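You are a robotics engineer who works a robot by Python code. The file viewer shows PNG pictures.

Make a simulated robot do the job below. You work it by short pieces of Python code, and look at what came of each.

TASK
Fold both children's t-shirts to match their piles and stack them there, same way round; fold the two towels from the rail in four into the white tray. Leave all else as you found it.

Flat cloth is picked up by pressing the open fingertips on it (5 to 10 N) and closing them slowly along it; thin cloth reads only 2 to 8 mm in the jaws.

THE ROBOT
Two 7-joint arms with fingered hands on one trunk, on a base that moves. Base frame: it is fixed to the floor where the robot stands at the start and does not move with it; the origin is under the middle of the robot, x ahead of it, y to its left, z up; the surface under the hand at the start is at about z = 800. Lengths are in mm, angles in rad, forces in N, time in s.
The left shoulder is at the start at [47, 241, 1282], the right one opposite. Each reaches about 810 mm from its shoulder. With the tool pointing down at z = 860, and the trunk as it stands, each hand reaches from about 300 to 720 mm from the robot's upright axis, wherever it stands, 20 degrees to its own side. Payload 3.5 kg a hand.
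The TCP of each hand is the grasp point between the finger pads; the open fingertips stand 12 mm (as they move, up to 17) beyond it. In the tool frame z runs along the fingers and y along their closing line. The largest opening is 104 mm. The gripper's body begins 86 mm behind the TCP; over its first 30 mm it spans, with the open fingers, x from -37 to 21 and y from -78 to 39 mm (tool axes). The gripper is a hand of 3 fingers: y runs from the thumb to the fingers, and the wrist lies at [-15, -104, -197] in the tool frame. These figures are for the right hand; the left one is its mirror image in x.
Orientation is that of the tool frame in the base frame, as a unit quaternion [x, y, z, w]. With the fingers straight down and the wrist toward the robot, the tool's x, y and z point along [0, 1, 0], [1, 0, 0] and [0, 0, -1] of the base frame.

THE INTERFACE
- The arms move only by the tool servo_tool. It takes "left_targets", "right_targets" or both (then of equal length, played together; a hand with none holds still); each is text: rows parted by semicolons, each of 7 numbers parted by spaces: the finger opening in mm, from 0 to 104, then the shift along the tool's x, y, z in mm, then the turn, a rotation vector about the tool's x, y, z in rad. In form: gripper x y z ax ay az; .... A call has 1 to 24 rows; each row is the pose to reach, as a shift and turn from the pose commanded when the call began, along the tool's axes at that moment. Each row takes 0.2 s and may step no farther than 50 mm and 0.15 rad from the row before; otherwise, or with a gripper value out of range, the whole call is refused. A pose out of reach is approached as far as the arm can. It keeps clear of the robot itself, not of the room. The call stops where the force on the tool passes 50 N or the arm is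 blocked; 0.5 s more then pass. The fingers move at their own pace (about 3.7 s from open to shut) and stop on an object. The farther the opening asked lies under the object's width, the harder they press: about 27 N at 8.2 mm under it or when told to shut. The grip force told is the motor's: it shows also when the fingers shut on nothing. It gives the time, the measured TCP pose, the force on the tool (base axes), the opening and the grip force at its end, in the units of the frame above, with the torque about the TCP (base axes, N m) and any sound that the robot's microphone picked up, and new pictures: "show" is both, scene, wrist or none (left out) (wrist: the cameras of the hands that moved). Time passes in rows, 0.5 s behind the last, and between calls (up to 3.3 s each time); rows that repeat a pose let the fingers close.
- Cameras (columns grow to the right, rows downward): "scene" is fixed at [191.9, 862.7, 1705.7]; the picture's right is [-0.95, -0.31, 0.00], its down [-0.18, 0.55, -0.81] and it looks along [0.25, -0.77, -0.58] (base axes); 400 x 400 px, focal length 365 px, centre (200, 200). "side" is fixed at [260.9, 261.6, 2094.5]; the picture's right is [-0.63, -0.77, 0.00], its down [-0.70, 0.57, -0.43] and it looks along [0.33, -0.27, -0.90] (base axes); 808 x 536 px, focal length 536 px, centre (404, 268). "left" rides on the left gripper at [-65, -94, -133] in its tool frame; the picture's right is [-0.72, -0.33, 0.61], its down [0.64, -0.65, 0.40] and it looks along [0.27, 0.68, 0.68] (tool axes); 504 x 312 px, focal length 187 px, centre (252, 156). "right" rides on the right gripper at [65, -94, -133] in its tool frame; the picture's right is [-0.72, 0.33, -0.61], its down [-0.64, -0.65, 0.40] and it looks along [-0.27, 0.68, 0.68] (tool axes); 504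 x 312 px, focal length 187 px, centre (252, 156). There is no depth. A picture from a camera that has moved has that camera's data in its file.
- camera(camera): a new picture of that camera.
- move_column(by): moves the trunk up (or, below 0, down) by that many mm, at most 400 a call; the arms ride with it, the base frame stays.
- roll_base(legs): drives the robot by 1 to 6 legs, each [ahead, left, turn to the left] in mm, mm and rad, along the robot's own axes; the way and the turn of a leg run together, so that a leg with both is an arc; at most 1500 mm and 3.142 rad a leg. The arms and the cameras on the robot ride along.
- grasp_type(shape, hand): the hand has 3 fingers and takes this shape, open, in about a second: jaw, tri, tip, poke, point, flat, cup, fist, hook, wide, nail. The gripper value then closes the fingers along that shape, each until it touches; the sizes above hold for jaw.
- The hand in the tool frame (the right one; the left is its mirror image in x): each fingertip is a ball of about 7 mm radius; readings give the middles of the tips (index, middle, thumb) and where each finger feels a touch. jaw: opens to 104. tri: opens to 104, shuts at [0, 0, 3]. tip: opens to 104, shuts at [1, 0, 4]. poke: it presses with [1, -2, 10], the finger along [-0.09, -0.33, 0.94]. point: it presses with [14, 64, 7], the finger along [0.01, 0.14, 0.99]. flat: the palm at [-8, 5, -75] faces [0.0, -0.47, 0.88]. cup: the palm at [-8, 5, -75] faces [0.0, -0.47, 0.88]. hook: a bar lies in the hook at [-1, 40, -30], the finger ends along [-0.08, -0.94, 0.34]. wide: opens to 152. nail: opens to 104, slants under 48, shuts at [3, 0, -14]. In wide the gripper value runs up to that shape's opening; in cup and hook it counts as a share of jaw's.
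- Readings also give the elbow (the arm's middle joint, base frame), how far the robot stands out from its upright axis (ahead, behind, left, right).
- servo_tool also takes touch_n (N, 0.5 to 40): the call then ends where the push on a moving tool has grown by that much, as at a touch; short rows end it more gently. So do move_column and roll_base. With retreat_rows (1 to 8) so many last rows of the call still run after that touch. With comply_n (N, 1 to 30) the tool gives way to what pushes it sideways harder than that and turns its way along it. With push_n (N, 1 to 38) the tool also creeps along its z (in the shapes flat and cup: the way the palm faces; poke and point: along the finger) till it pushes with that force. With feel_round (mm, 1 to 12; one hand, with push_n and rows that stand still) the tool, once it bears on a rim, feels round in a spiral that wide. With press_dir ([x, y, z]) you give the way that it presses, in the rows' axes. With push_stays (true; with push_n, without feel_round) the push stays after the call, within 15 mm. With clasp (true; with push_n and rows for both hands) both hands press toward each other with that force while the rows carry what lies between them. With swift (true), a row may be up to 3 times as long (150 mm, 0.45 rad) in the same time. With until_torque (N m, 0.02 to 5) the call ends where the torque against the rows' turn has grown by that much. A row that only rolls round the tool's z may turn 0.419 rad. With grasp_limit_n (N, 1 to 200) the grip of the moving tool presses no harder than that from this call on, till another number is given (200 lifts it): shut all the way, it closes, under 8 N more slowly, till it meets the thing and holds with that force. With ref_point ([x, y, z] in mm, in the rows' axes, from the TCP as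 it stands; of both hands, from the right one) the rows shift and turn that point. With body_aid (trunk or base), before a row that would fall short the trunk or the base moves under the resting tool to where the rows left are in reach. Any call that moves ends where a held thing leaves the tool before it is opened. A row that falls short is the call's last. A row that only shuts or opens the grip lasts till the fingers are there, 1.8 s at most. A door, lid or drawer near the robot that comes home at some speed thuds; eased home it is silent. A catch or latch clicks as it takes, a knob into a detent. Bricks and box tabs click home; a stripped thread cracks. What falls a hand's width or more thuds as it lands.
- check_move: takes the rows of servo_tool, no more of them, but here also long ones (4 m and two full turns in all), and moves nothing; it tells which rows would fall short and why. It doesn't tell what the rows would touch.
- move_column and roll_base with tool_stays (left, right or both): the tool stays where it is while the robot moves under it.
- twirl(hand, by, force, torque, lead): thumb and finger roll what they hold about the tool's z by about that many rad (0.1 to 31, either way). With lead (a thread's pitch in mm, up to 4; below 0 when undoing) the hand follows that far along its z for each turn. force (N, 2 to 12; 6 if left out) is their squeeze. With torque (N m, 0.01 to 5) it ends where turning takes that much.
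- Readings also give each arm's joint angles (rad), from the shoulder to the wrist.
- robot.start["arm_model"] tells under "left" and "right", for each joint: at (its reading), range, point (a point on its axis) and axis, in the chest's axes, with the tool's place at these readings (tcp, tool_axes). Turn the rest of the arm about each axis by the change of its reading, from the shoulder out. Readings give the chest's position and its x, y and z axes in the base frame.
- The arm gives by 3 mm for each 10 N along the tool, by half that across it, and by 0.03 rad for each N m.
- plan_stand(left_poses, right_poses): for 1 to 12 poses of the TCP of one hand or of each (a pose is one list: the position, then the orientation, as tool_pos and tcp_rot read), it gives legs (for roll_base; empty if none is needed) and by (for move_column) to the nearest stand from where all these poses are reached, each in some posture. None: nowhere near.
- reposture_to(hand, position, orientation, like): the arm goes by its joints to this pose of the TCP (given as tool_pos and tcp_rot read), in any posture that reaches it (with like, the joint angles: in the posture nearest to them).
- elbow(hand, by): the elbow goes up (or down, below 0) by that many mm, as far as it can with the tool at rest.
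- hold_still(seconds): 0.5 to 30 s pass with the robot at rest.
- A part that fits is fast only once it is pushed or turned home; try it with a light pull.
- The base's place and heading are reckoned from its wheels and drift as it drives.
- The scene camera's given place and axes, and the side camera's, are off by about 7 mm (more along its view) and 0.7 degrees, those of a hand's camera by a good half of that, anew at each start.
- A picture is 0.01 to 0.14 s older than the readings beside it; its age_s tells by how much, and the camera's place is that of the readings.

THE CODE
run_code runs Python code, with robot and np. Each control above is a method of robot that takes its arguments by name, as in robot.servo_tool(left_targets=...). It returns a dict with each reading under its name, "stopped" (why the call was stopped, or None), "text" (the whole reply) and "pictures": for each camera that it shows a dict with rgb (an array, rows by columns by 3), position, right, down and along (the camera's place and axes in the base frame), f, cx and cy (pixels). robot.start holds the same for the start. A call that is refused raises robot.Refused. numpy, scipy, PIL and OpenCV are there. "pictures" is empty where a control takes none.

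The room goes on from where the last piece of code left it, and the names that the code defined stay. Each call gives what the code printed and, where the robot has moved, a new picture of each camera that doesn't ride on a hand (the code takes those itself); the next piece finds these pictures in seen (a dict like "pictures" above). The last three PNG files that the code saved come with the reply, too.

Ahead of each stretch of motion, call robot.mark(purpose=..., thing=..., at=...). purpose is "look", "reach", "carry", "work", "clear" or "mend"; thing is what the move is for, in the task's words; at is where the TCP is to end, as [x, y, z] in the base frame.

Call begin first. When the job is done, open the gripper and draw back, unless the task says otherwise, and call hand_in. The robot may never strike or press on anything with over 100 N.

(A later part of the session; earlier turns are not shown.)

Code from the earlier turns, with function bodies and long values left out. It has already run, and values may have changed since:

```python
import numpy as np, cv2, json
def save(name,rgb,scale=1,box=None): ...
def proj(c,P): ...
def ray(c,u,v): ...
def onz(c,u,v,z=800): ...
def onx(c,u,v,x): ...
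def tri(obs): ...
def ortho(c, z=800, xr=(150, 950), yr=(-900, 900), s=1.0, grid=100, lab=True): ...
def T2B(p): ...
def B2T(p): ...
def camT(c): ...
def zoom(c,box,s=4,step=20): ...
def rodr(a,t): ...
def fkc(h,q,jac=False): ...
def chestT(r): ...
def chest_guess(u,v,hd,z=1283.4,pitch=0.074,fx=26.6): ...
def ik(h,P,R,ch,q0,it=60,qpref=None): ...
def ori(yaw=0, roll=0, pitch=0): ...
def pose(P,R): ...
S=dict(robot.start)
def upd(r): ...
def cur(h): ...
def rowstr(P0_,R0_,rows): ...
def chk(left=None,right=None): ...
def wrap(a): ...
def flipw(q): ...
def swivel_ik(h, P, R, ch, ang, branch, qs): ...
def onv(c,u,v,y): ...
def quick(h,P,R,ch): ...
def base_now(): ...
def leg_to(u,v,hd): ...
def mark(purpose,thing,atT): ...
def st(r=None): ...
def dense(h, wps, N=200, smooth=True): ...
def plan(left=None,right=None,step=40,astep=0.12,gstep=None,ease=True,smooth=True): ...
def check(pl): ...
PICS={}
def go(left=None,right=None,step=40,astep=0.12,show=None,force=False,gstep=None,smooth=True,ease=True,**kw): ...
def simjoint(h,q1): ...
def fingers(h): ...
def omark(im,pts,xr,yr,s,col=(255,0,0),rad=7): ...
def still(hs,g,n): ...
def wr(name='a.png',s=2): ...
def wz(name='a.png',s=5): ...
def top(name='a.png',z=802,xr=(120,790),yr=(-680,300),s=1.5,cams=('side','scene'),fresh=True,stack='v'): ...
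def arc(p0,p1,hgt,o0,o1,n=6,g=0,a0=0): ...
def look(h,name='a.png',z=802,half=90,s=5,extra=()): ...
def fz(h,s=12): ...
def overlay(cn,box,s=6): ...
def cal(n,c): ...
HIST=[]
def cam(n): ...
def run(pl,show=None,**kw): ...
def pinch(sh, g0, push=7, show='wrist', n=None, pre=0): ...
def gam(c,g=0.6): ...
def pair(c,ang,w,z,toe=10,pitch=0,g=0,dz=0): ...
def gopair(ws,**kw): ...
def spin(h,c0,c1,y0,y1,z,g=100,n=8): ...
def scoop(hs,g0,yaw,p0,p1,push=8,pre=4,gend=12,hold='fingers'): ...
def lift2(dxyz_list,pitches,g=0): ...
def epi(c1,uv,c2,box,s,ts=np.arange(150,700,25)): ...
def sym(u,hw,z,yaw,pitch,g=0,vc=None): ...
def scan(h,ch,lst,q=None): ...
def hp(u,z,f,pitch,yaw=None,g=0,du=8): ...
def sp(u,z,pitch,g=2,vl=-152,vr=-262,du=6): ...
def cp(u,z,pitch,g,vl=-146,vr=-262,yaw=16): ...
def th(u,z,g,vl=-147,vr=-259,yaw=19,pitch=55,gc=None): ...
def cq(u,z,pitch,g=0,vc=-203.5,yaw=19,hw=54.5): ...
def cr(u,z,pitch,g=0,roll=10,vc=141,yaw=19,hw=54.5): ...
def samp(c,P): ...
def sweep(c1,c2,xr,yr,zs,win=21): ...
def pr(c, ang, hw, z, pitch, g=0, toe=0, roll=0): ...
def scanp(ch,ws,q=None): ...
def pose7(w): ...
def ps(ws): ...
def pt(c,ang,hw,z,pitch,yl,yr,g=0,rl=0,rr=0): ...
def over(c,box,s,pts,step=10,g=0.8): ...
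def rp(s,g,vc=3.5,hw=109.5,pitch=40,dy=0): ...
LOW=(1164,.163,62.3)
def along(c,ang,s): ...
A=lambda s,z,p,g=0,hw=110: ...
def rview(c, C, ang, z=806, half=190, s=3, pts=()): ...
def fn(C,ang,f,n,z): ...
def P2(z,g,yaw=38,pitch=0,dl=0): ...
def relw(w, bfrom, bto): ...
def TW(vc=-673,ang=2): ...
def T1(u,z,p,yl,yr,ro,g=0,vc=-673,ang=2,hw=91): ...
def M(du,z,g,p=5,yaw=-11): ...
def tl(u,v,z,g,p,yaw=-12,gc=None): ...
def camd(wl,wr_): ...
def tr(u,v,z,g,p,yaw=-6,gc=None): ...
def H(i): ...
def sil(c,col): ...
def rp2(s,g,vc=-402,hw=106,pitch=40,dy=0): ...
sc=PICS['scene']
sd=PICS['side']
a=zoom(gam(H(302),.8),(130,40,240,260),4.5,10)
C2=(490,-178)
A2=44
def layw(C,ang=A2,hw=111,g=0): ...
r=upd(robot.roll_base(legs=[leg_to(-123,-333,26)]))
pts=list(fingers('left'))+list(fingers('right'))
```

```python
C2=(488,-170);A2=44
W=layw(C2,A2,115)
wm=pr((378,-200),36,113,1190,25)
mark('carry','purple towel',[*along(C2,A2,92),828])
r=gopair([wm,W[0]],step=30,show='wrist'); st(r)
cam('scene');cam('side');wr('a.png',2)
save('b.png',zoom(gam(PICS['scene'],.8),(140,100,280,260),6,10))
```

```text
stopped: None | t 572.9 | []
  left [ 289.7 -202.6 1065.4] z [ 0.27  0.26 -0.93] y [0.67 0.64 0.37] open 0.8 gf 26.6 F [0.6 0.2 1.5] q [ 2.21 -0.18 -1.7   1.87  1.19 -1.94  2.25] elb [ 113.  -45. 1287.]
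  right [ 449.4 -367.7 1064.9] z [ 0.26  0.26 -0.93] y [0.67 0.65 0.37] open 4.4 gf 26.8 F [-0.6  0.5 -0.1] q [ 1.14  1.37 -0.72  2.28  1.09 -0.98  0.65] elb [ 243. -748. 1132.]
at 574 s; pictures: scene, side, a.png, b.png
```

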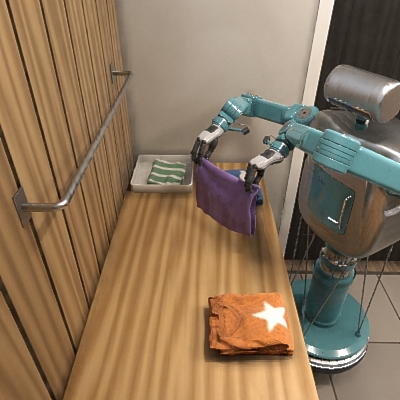

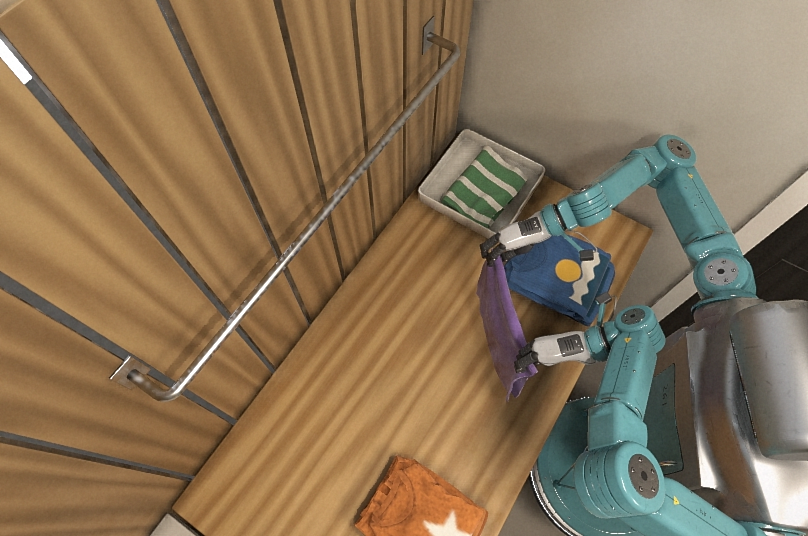

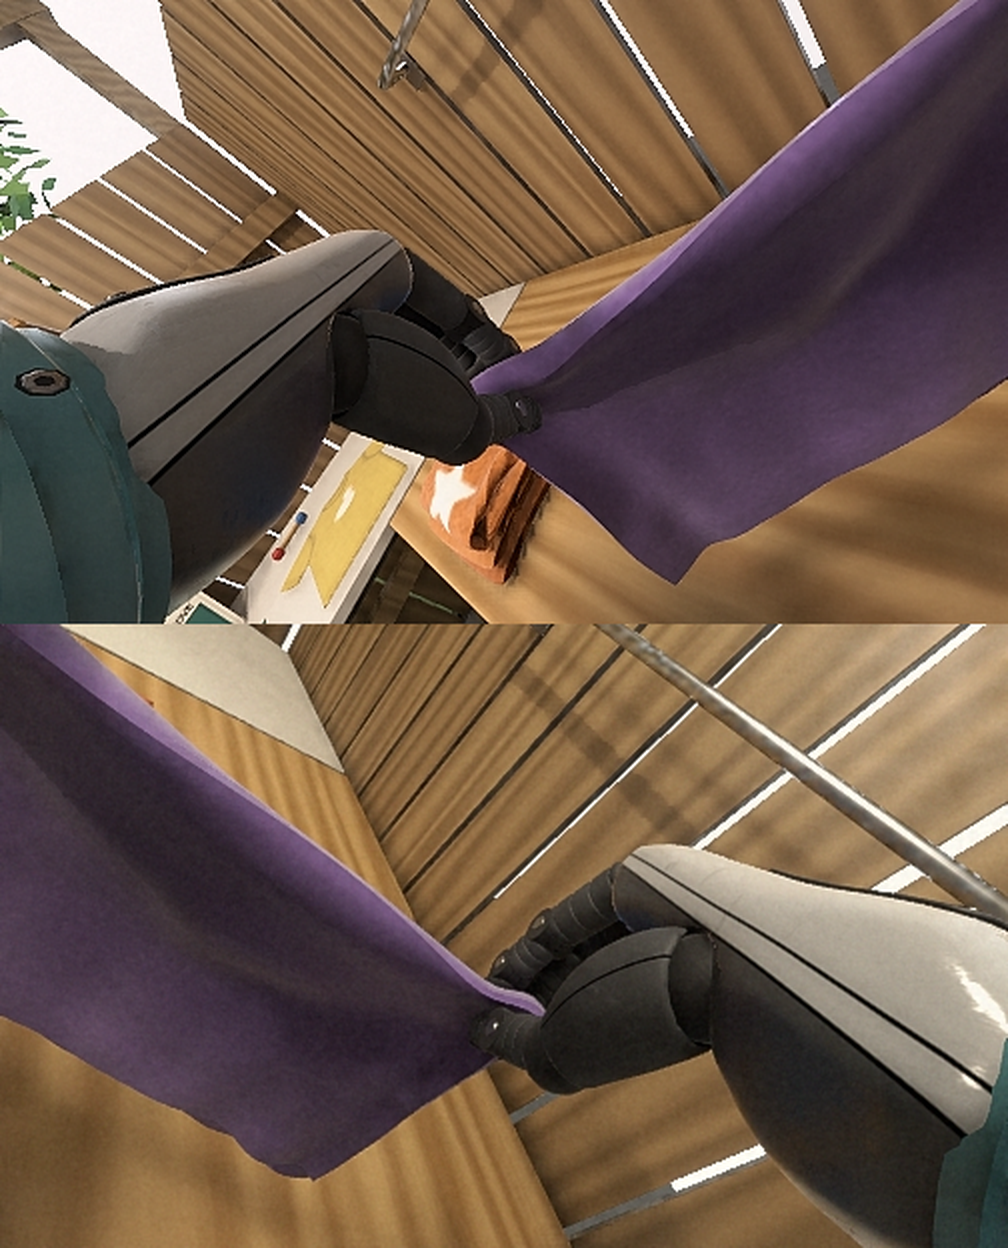

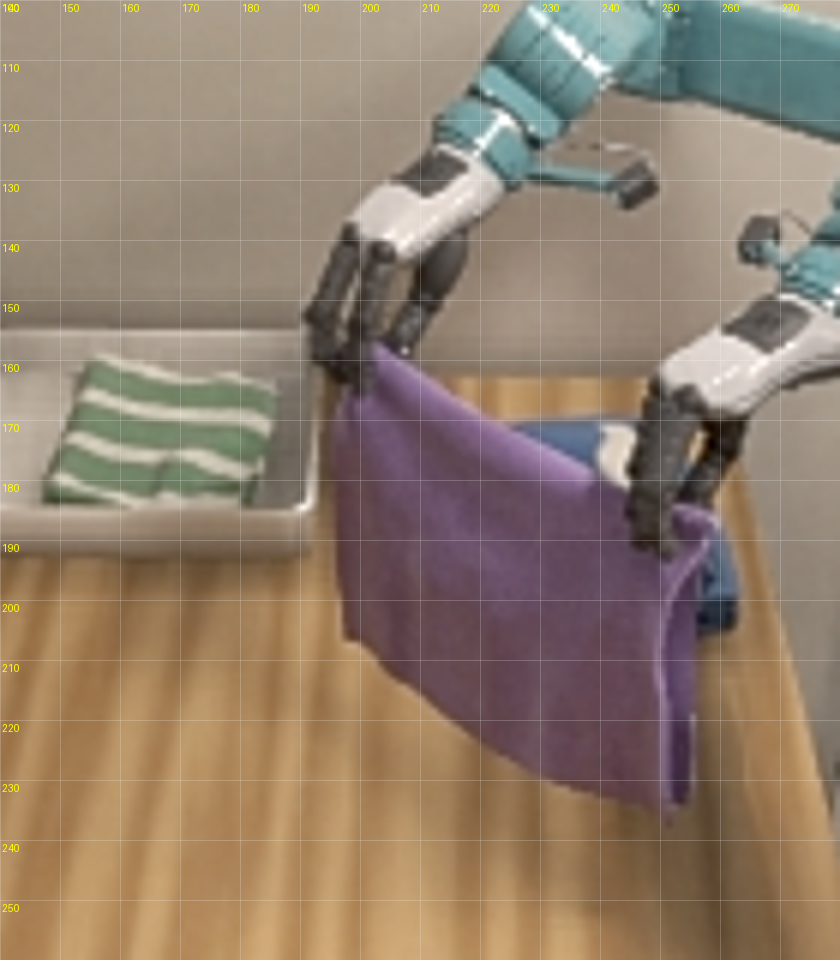

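```python
sc=PICS['scene'];sd=PICS['side'];L=PICS['left'];Rr=PICS['right']
a=np.radians(A2);f=np.array([np.cos(a),np.sin(a),0]);n=np.array([-np.sin(a),np.cos(a),0])
def onpl(c,x,y,N,d):
    r_=ray(c,x,y);t=(d-c['position']@N)/(r_@N);return c['position']+t*r_
P0=cur('left')[0]
for x,y in((251.5,237),(230,229.5),(215,219),(197.5,206.5)):
    P=onpl(sc,x,y,f,(P0-[8,8,0])@f+12); print(P.round(), ((P-[*C2,0])@n).round())
print(tri([(L,677/2,583/2),(sc,254,234)]))
save('a.png',zoom(gam(sd,.8),(460,230,560,410),6,10))
```

```text
[ 265. -176.  885.] 150.0
[ 332. -245.  860.] 54.0
[ 384. -299.  865.] -20.0
[ 448. -366.  873.] -114.0
(array([ 258.1, -188.8,  887.6]), array([2.7, 2.7]))
at 574 s; pictures: a.png
```

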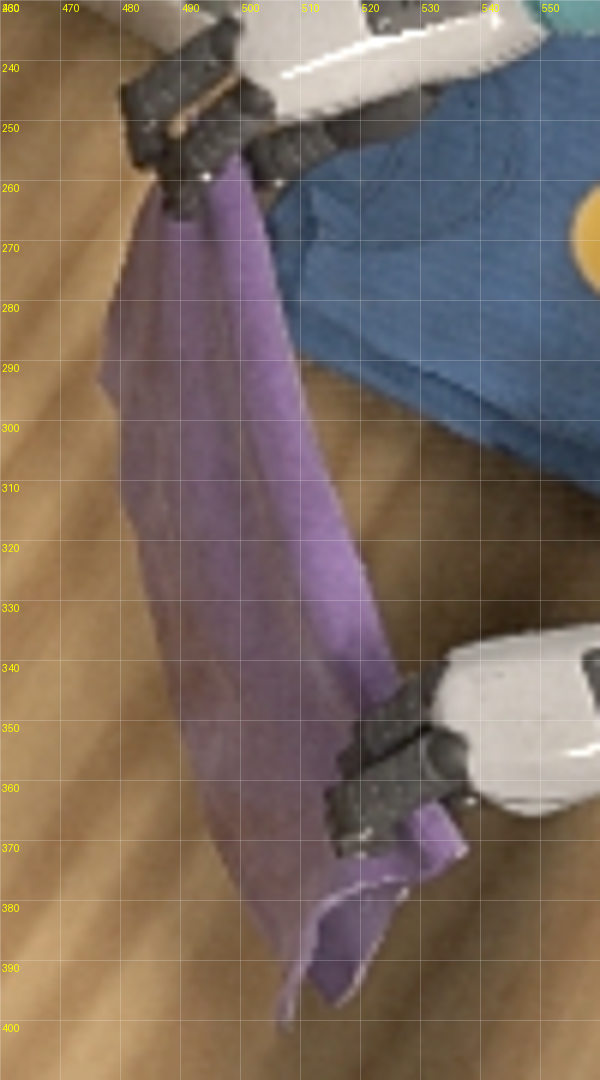

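```python
W=[pr(along(C2,A2,s),A2,115,z,p) for s,z,p in[(-158,1025,21),(-128,1000,18),(-80,975,14),(-15,918,10),(48,860,7),(90,828,6)]]
r=gopair(W,step=13,show='wrist'); st(r)
cam('scene');cam('side');wr('a.png',2)
save('b.png',np.hstack([rview(gam(PICS['side']),C2,A2,808,190,1.8),rview(gam(PICS['scene']),C2,A2,808,190,1.8)]))
```

```text
stopped: None | t 581.1 | []
  left [472.7 -25.3 828.6] z [ 0.08  0.07 -0.99] y [0.72 0.69 0.11] open 0.6 gf 26.5 F [-0.2 -0.3  0.4] q [ 1.52 -0.05 -1.76  0.87  0.73 -1.16  1.55] elb [ 123.    3. 1090.]
  right [ 632.8 -190.7  827.2] z [ 0.08  0.07 -0.99] y [0.72 0.69 0.11] open 4.4 gf 26.8 F [-0.5  0.4 -0.6] q [ 1.34  0.24 -1.    0.54  1.08 -0.72 -0.15] elb [ 322. -439. 1058.]
at 581 s; pictures: scene, side, a.png, b.png
```

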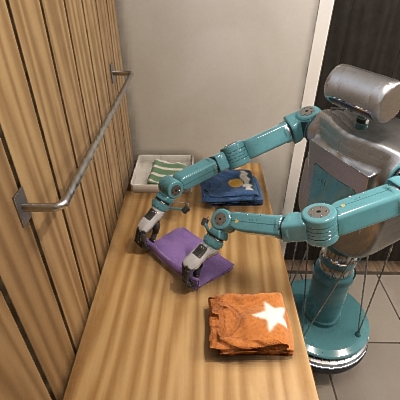

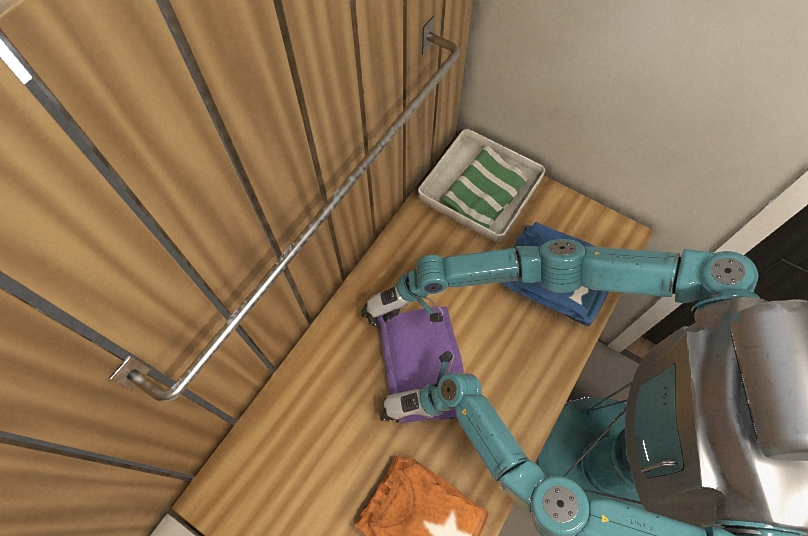

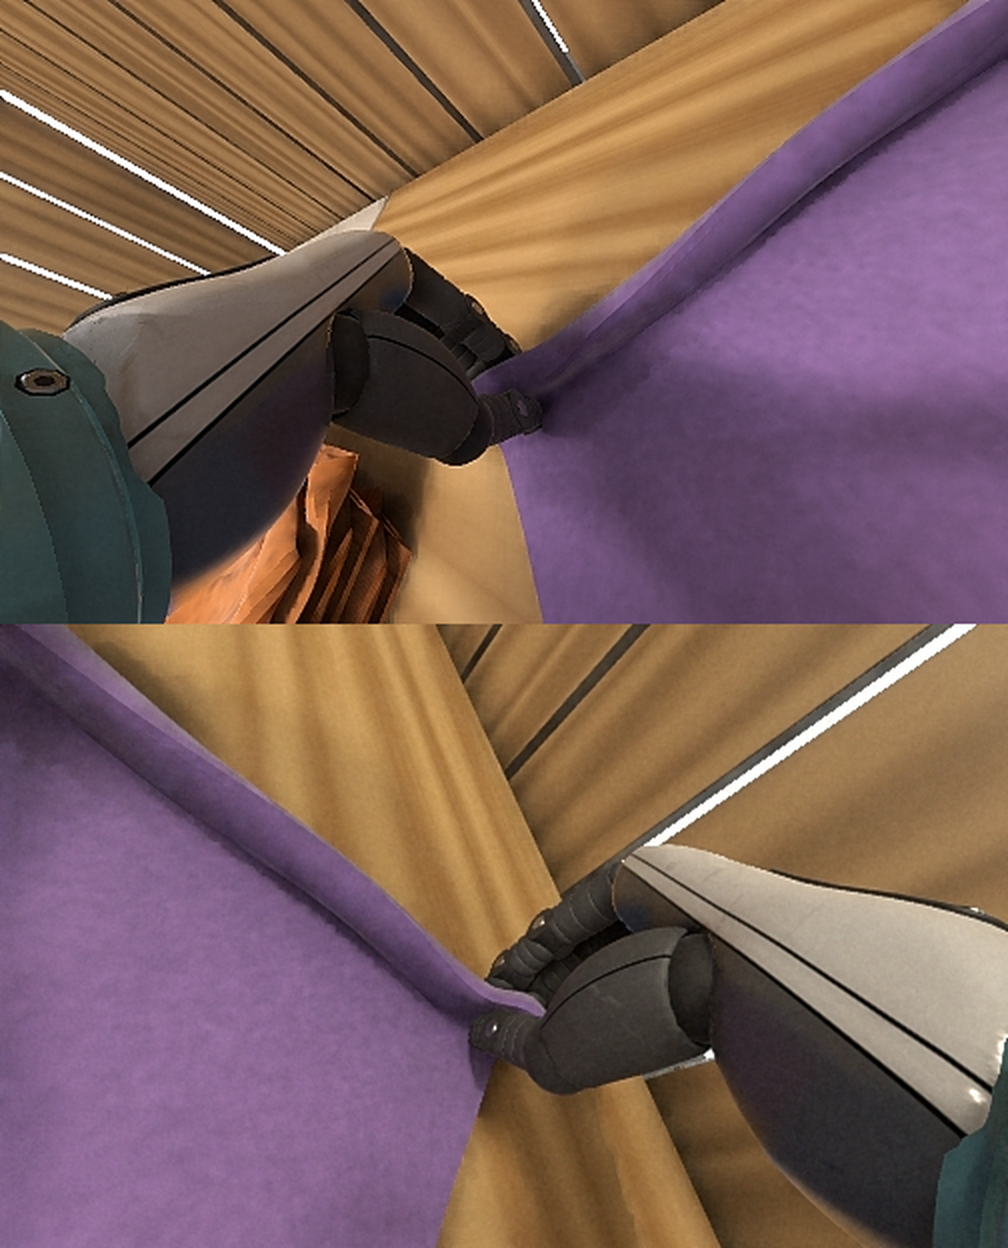

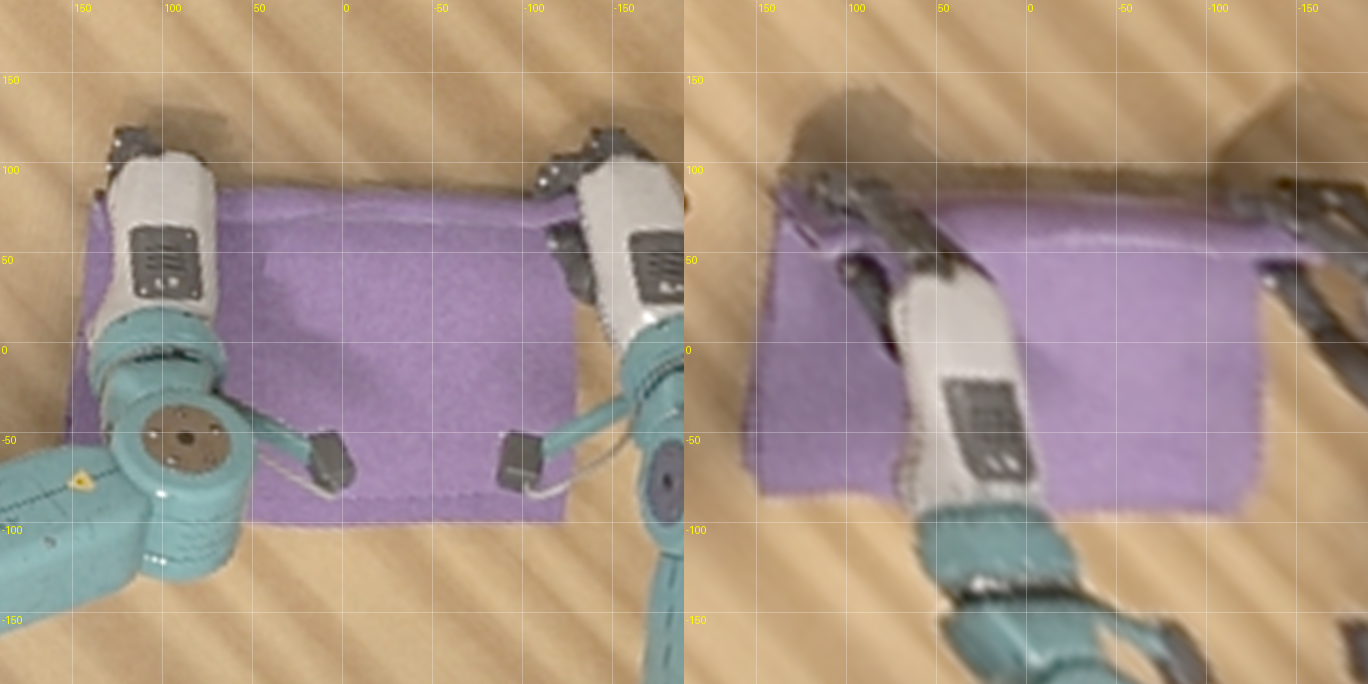

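```python
W=[pr(along(C2,A2,s),A2,115,z,p,g=g) for s,z,p,g in[(97,829,9,16),(109,832,14,40),(121,844,18,44),(118,875,18,44)]]
print(check(plan([w[0] for w in W],[w[1] for w in W],step=8,gstep=5)))
mark('clear','purple towel',[*along(C2,A2,118),875])
r=gopair(W,step=8,gstep=5,show='wrist'); st(r)
cam('scene');cam('side');wr('a.png',2)
save('b.png',np.hstack([rview(gam(PICS['side']),C2,A2,808,190,1.8),rview(gam(PICS['scene']),C2,A2,808,190,1.8)]))
```

```text
every row is in reach
stopped: None | t 584.7 | []
  left [493.2  -5.  874.9] z [ 0.21  0.21 -0.95] y [0.69 0.66 0.3 ] open 44.0 gf 0.0 F [0.4 0.3 1.1] q [ 1.52 -0.02 -1.66  0.94  0.46 -1.24  1.58] elb [ 120.   11. 1090.]
  right [ 652.5 -171.1  874.4] z [ 0.22  0.21 -0.95] y [0.69 0.66 0.3 ] open 43.1 gf 0.0 F [ 0.1  0.5 -0.3] q [ 1.31  0.31 -0.96  0.72  1.01 -0.6  -0.06] elb [ 326. -461. 1052.]
at 585 s; pictures: scene, side, a.png, b.png
```

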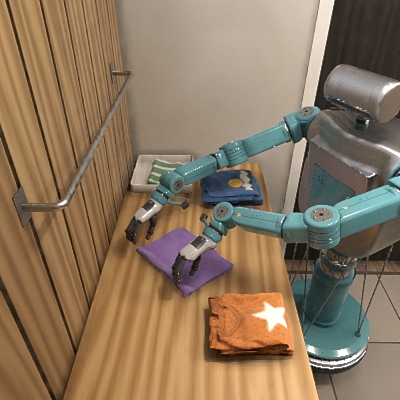

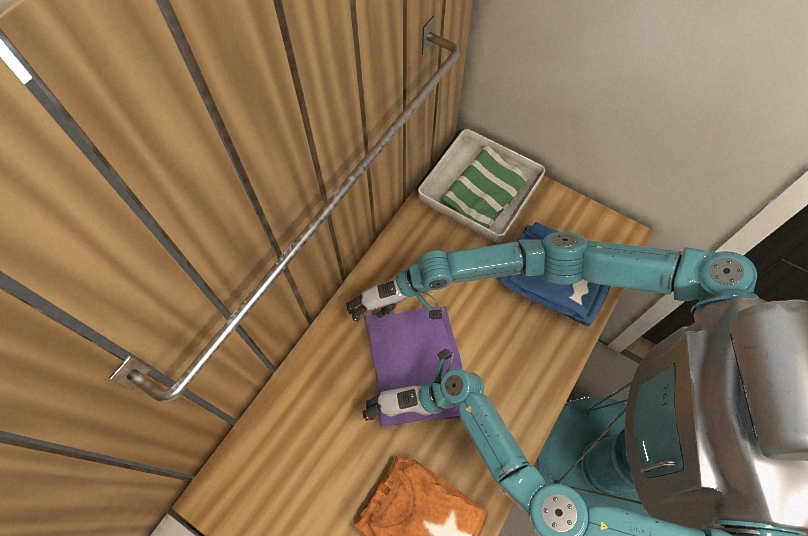

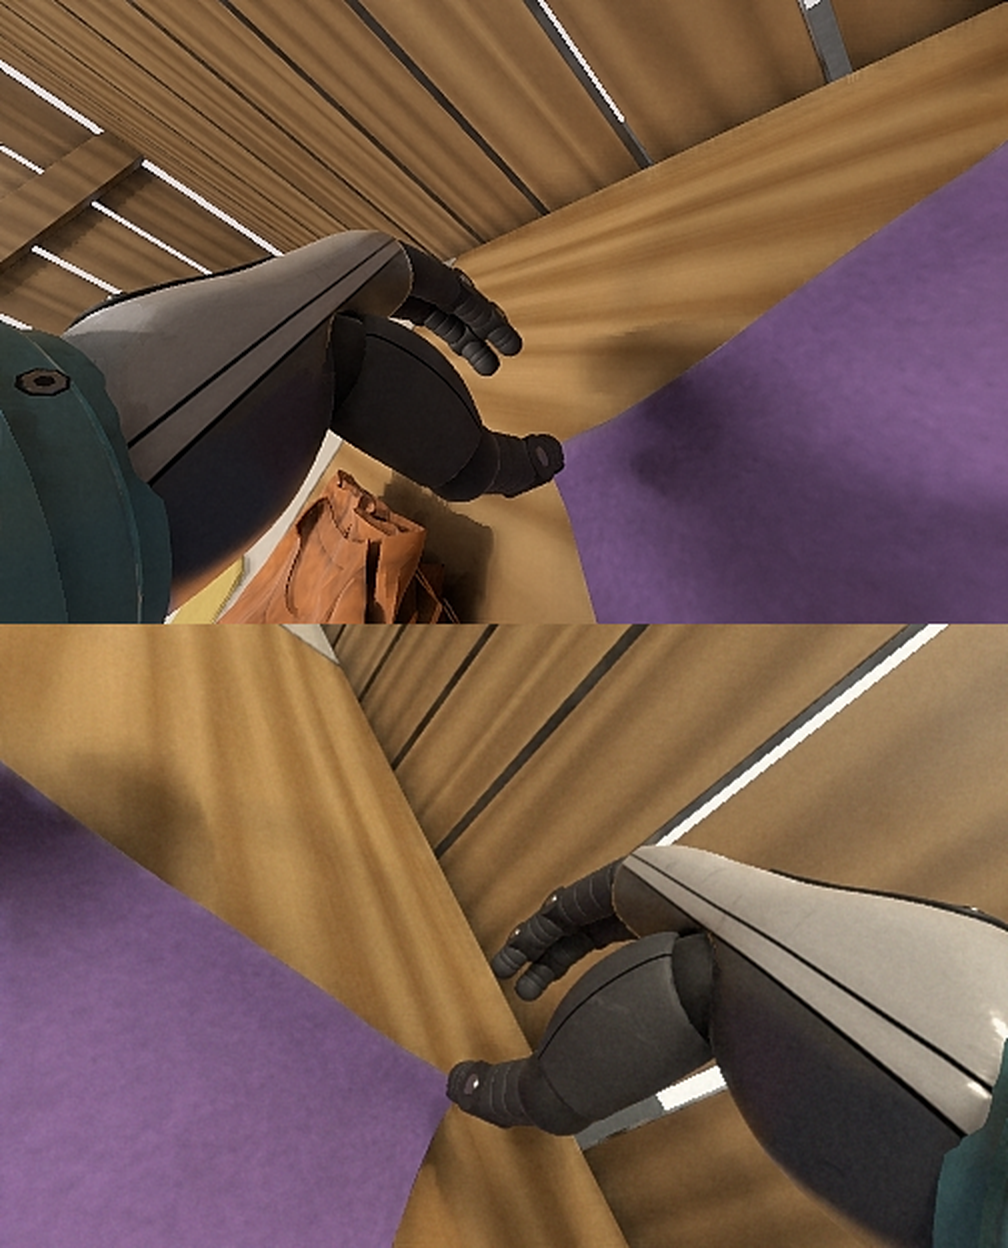

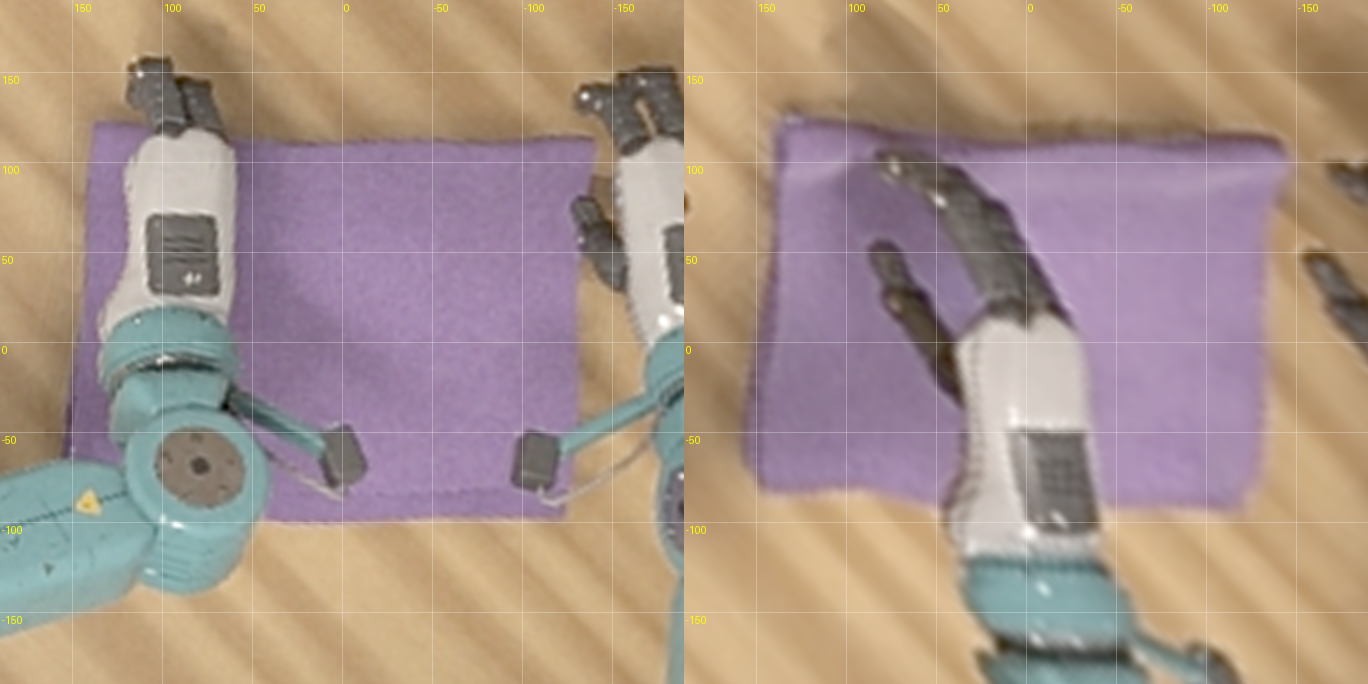

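```python
qL=np.array(S['left_joint angles']);qR=np.array(S['right_joint angles'])
LOW2=(1093,0.215,84)
Cp=np.array(C2)+12*np.array([np.cos(np.radians(A2)),np.sin(np.radians(A2))])
for b,yl,yr in[((-105,-40,-22),-54,-40),((-105,-20,-24),-58,-46)]:
    print(b); ch=chest_guess(b[0],b[1],np.radians(b[2]),*LOW)
    c=along(Cp,-46,-20)
    ws=[pt(c,-46,79,z,0,yl,yr,g=35) for z in(824,950)]
    q3=scanp(ch,ws,dict(left=np.array([1.3,.6,-1.3,1.5,.8,-1,.7]),right=np.array([1.3,.2,-1.4,1.5,.5,-1.6,1.6]))); print(camd(*ws[0]))
print('tray')
for lw in(LOW,LOW2):
  ch=chest_guess(-78,-335,np.radians(-19),*lw)
  for yl,yr,p in[(-14,-6,16),(-18,-14,12),(-18,-14,20)]:
    w=pt((662,-672),0,79,862,p,yl,yr,rl=-6,rr=-6); print(lw[0],yl,yr,p,'camd',camd(*w))
    scanp(ch,[w],dict(left=np.array([1.6,-.1,-1.4,.7,.7,-.9,.9]),right=np.array([1.1,.3,-.5,1.,.5,-1,.1])))
```

```text
(-105, -40, -22)
   l [540. -92. 824.] [ 1.24  0.7  -1.26  1.43  1.11 -0.86  0.16] err 0.0 0.0 elb [ 333.  230. 1051.] wr [ 490.    1. 1021.] d 476
   r [ 426. -202.  824.] [ 1.33 -0.05 -1.51  1.29  0.52 -1.59  1.66] err 0.0 0.0 elb [ 153. -357. 1044.] wr [ 336. -146. 1021.] d 498
   l [540. -92. 950.] [ 1.45  0.75 -1.18  1.55  1.23 -1.12  0.2 ] err 0.0 0.0 elb [ 346.  237. 1103.] wr [ 490.    1. 1147.] d 455
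   r [ 426. -202.  950.] [ 1.74 -0.02 -1.62  1.41  0.95 -1.64  1.74] err 0.0 0.0 elb [ 173. -374. 1161.] wr [ 336. -146. 1147.] d 479
52.0
(-105, -20, -24)
   l [540. -92. 824.] [ 1.25  0.7  -1.26  1.41  1.16 -0.85  0.09] err 0.0 0.0 elb [ 342.  235. 1052.] wr [ 497.    4. 1021.] d 480
   r [ 426. -202.  824.] [ 1.33 -0.09 -1.51  1.22  0.52 -1.6   1.69] err 0.0 0.0 elb [ 146. -335. 1046.] wr [ 342. -137. 1021.] d 509
   l [540. -92. 950.] [ 1.45  0.75 -1.18  1.53  1.27 -1.11  0.14] err 0.0 0.0 elb [ 356.  242. 1104.] wr [ 497.    4. 1147.] d 459
   r [ 426. -202.  950.] [ 1.74 -0.06 -1.63  1.34  0.96 -1.66  1.78] err 0.0 0.0 elb [ 164. -353. 1161.] wr [ 342. -137. 1147.] d 490
50.0
tray
1164 -14 -6 16 camd 53.0
   l [ 662. -593.  862.] [ 1.47 -0.32 -1.92  0.1   1.05 -0.55  1.09] err 28.1 0.016 elb [ 289. -336. 1080.] wr [ 503. -503. 1012.] d 582
   r [ 662. -751.  862.] [ 1.52  0.09 -1.77  0.38  1.35 -0.36  0.28] err 38.3 0.024 elb [ 200. -685. 1090.] wr [ 467. -724. 1017.] d 580
1164 -18 -14 12 camd 55.0
   l [ 662. -593.  862.] [ 1.48 -0.3  -1.9   0.1   1.29 -0.55  0.83] err 39.3 0.021 elb [ 296. -330. 1082.] wr [ 515. -491. 1016.] d 582
   r [ 662. -751.  862.] [ 1.42  0.04 -1.19  0.4   0.6  -0.63  0.49] err 50.2 0.046 elb [ 201. -669. 1077.] wr [ 474. -694. 1021.] d 580
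1164 -18 -14 20 camd 55.0
   l [ 662. -593.  862.] [ 1.48 -0.3  -2.11  0.15  1.13 -0.44  1.17] err 15.5 0.014 elb [ 295. -328. 1077.] wr [ 505. -499. 1005.] d 583
   r [ 662. -751.  862.] [ 1.5   0.05 -1.86  0.35  0.98 -0.36  0.8 ] err 34.1 0.023 elb [ 202. -671. 1083.] wr [ 467. -707. 1001.] d 581
1093 -14 -6 16 camd 53.0
   l [ 662. -593.  862.] [ 1.59 -0.15 -1.34  0.55  0.53 -0.88  1.1 ] err 0.0 0.0 elb [ 349. -303. 1038.] wr [ 520. -525. 1020.] d 574
   r [ 662. -751.  862.] [ 1.62 -0.05 -0.7   0.13  0.69 -0.58 -0.14] err 3.7 0.004 elb [ 236. -661. 1062.] wr [ 504. -731. 1023.] d 583
1093 -18 -14 12 camd 55.0
   l [ 662. -593.  862.] [ 1.62 -0.19 -1.3   0.39  0.71 -0.81  0.86] err 0.0 0.0 elb [ 343. -316. 1050.] wr [ 536. -517. 1031.] d 580
   r [ 662. -751.  862.] [ 1.56  0.02 -0.92  0.42  0.54 -0.8   0.31] err 17.0 0.016 elb [ 229. -678. 1038.] wr [ 507. -707. 1029.] d 579
1093 -18 -14 20 camd 55.0
   l [ 662. -593.  862.] [ 1.55 -0.06 -1.35  0.72  0.44 -0.86  1.15] err 0.0 0.0 elb [ 360. -279. 1025.] wr [ 514. -513. 1009.] d 563
   r [ 662. -751.  862.] [ 1.47  0.02 -0.69  0.49  0.3  -0.69  0.3 ] err 0.0 0.0 elb [ 223. -680. 1015.] wr [ 501. -710. 1012.] d 576
at 585 s; pictures: none, as the robot has not moved
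```

```python
bt=(-105,-50,np.radians(-21))
c=along(Cp,-46,-30)
wpre=pt(c,-46,82,945,0,-55,-41,g=35)
w=relw(wpre,bt,base_now()); print([x[1].round() for x in w],camd(*w))
wm=pr(along(C2,A2,100),30,104,925,12,g=40,toe=3); print(camd(*wm),[np.round(x[1]) for x in wm])
mark('reach','purple towel',[*c,824])
r=gopair([wm,w],step=35,astep=0.12); st(r)
r=upd(robot.roll_base(legs=[leg_to(-105,-50,-21)])); st(r); print(np.round(base_now(),3))
for n in['side','scene','left','right']: cam(n)
wr('a.png',2)
save('b.png',np.hstack([rview(gam(PICS['left']),Cp,-46,810,190,1.8),rview(gam(PICS['right']),Cp,-46,810,190,1.8)]))
```

```text
[array([340., 106., 945.]), array([341., -58., 945.])] 58.0
91.0 [array([508., -10., 925.]), array([ 612., -191.,  925.])]
stopped: None | t 587.7 | []
  left [339.7 104.9 944.6] z [ 0.01  0.   -1.  ] y [ 0.99 -0.15  0.01] open 36.1 gf 0.0 F [ 0.2 -0.8  0.1] q [ 1.63  0.81 -1.46  1.56  1.37 -0.95  0.2 ] elb [ -37.  193. 1135.]
  right [341.2 -57.9 944.5] z [ 0. -0. -1.] y [1.   0.09 0.  ] open 35.1 gf 0.0 F [-0.2  0.6 -0.7] q [ 1.46 -0.06 -1.29  1.44  0.57 -1.88  1.58] elb [ 290. -352. 1083.]
stopped: None | t 590.3 | []
  left [534.5 -70.8 944.8] z [ 0.01  0.   -1.  ] y [ 0.59 -0.81  0.  ] open 36.1 gf 0.0 F [-0.2  0.5  0. ] q [ 1.63  0.8  -1.47  1.56  1.36 -0.96  0.2 ] elb [ 332.  258. 1136.]
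  right [ 419.3 -186.5  944.6] z [ 0. -0. -1.] y [ 0.77 -0.64  0.  ] open 35.1 gf 0.2 F [-0.   0.5 -0.7] q [ 1.46 -0.06 -1.29  1.44  0.57 -1.88  1.58] elb [ 175. -358. 1083.]
[-107.02  -49.45   -0.35]
at 590 s; pictures: scene, side, a.png, b.png
```

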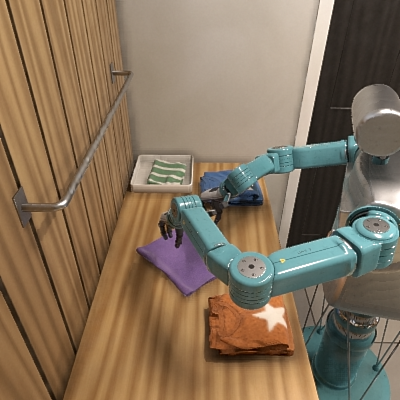

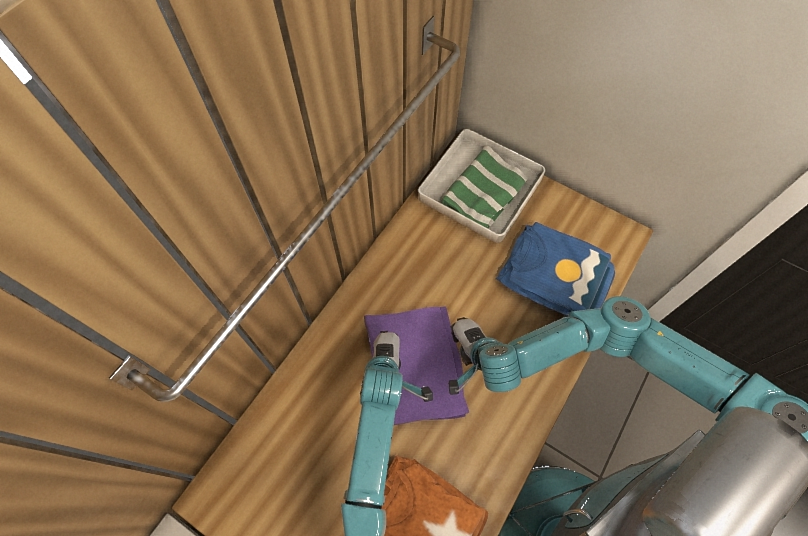

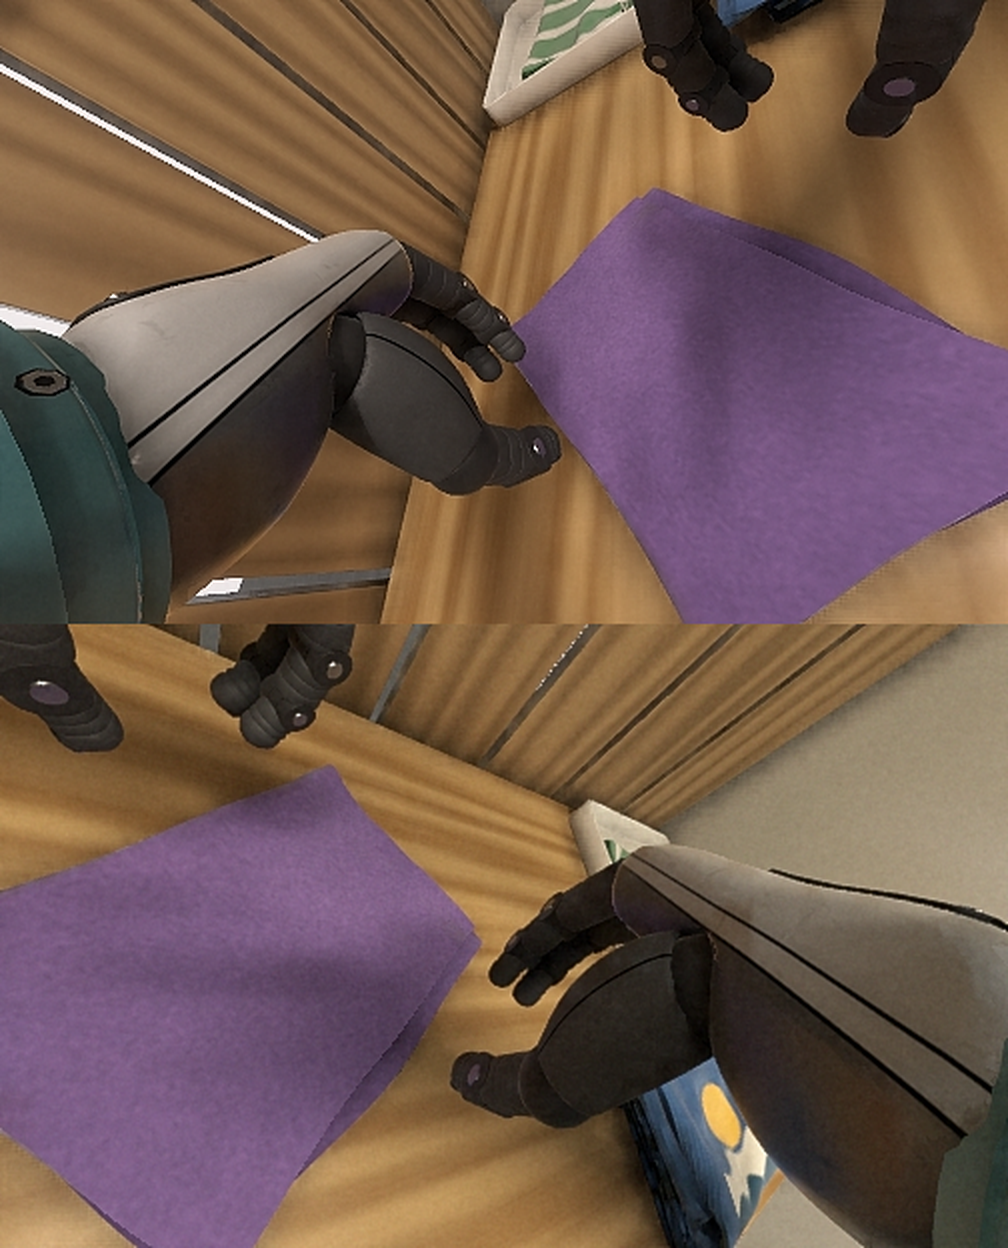

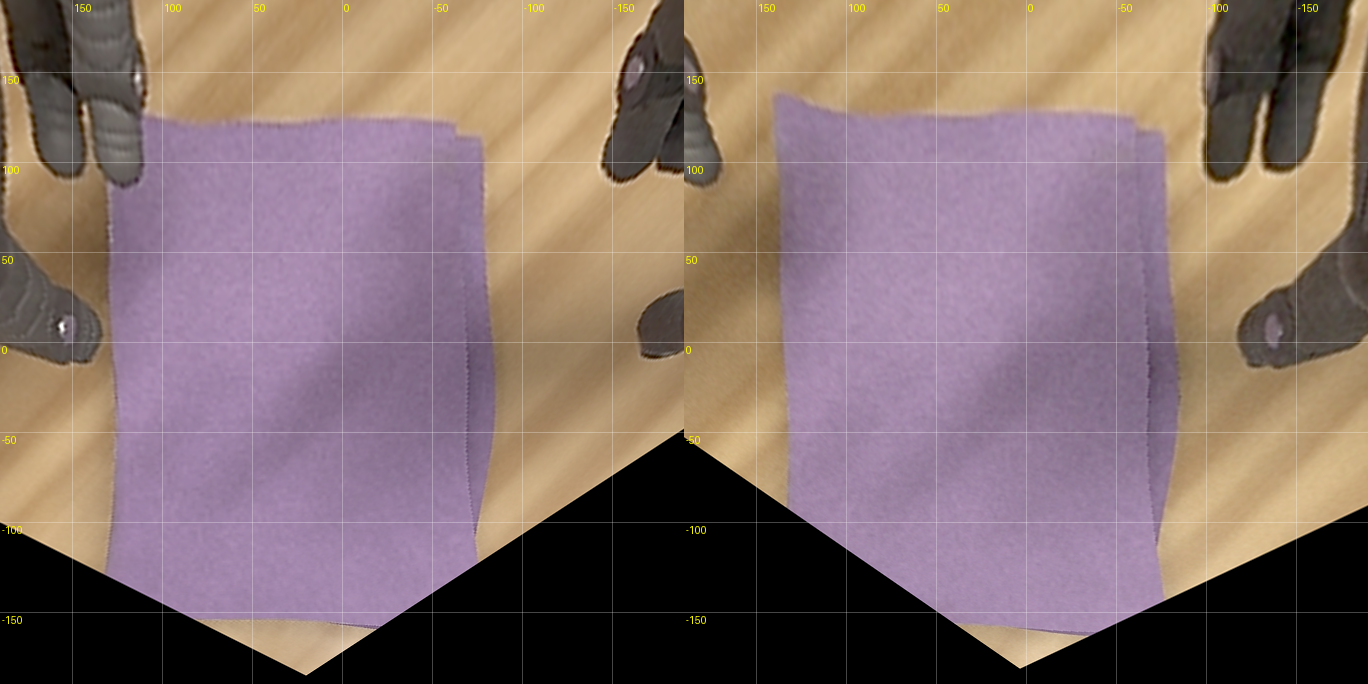

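```python
cP=fn(Cp,-46,-28.5,27.5,0)[:2]
wa=pt(cP,-46,79,860,0,-55,-41,g=35,rl=-2,rr=2)
wb=pt(cP,-46,78,824,0,-55,-41,g=35,rl=-2,rr=2); print(camd(*wa),camd(*wb),cP)
mark('reach','purple towel',[*cP,824])
r=gopair([wa,wb],step=20,show='wrist'); st(r)
pts=list(fingers('left'))+list(fingers('right'));print(np.round(pts))
wr('a.png',2)
save('b.png',np.hstack([rview(gam(PICS['left']),Cp,-46,810,190,1.8,pts),rview(gam(PICS['right']),Cp,-46,810,190,1.8,pts)]))
```

```text
61.0 59.0 [np.float64(496.61615855529527), np.float64(-122.05981005721804)]
stopped: None | t 592.2 | []
  left [553.2 -67.6 824.1] z [-0.03 -0.02 -1.  ] y [ 0.58 -0.82 -0.  ] open 36.1 gf 0.0 F [-0.3  0.2  0.5] q [ 1.4   0.7  -1.48  1.3   1.41 -0.74 -0.02] elb [ 330.  235. 1079.]
  right [ 440.6 -176.1  823.8] z [ 0.02  0.02 -1.  ] y [ 0.75 -0.66  0.  ] open 35.1 gf 0.1 F [ 0.3  0.1 -0.4] q [ 1.38 -0.11 -1.57  1.19  0.58 -1.54  1.74] elb [ 169. -337. 1055.]
[[ 563.  -92.  821.]
 [ 577.  -81.  820.]
 [ 538.  -46.  821.]
 [ 463. -187.  821.]
 [ 452. -201.  819.]
 [ 420. -159.  821.]]
at 592 s; pictures: scene, side, a.png, b.png
```

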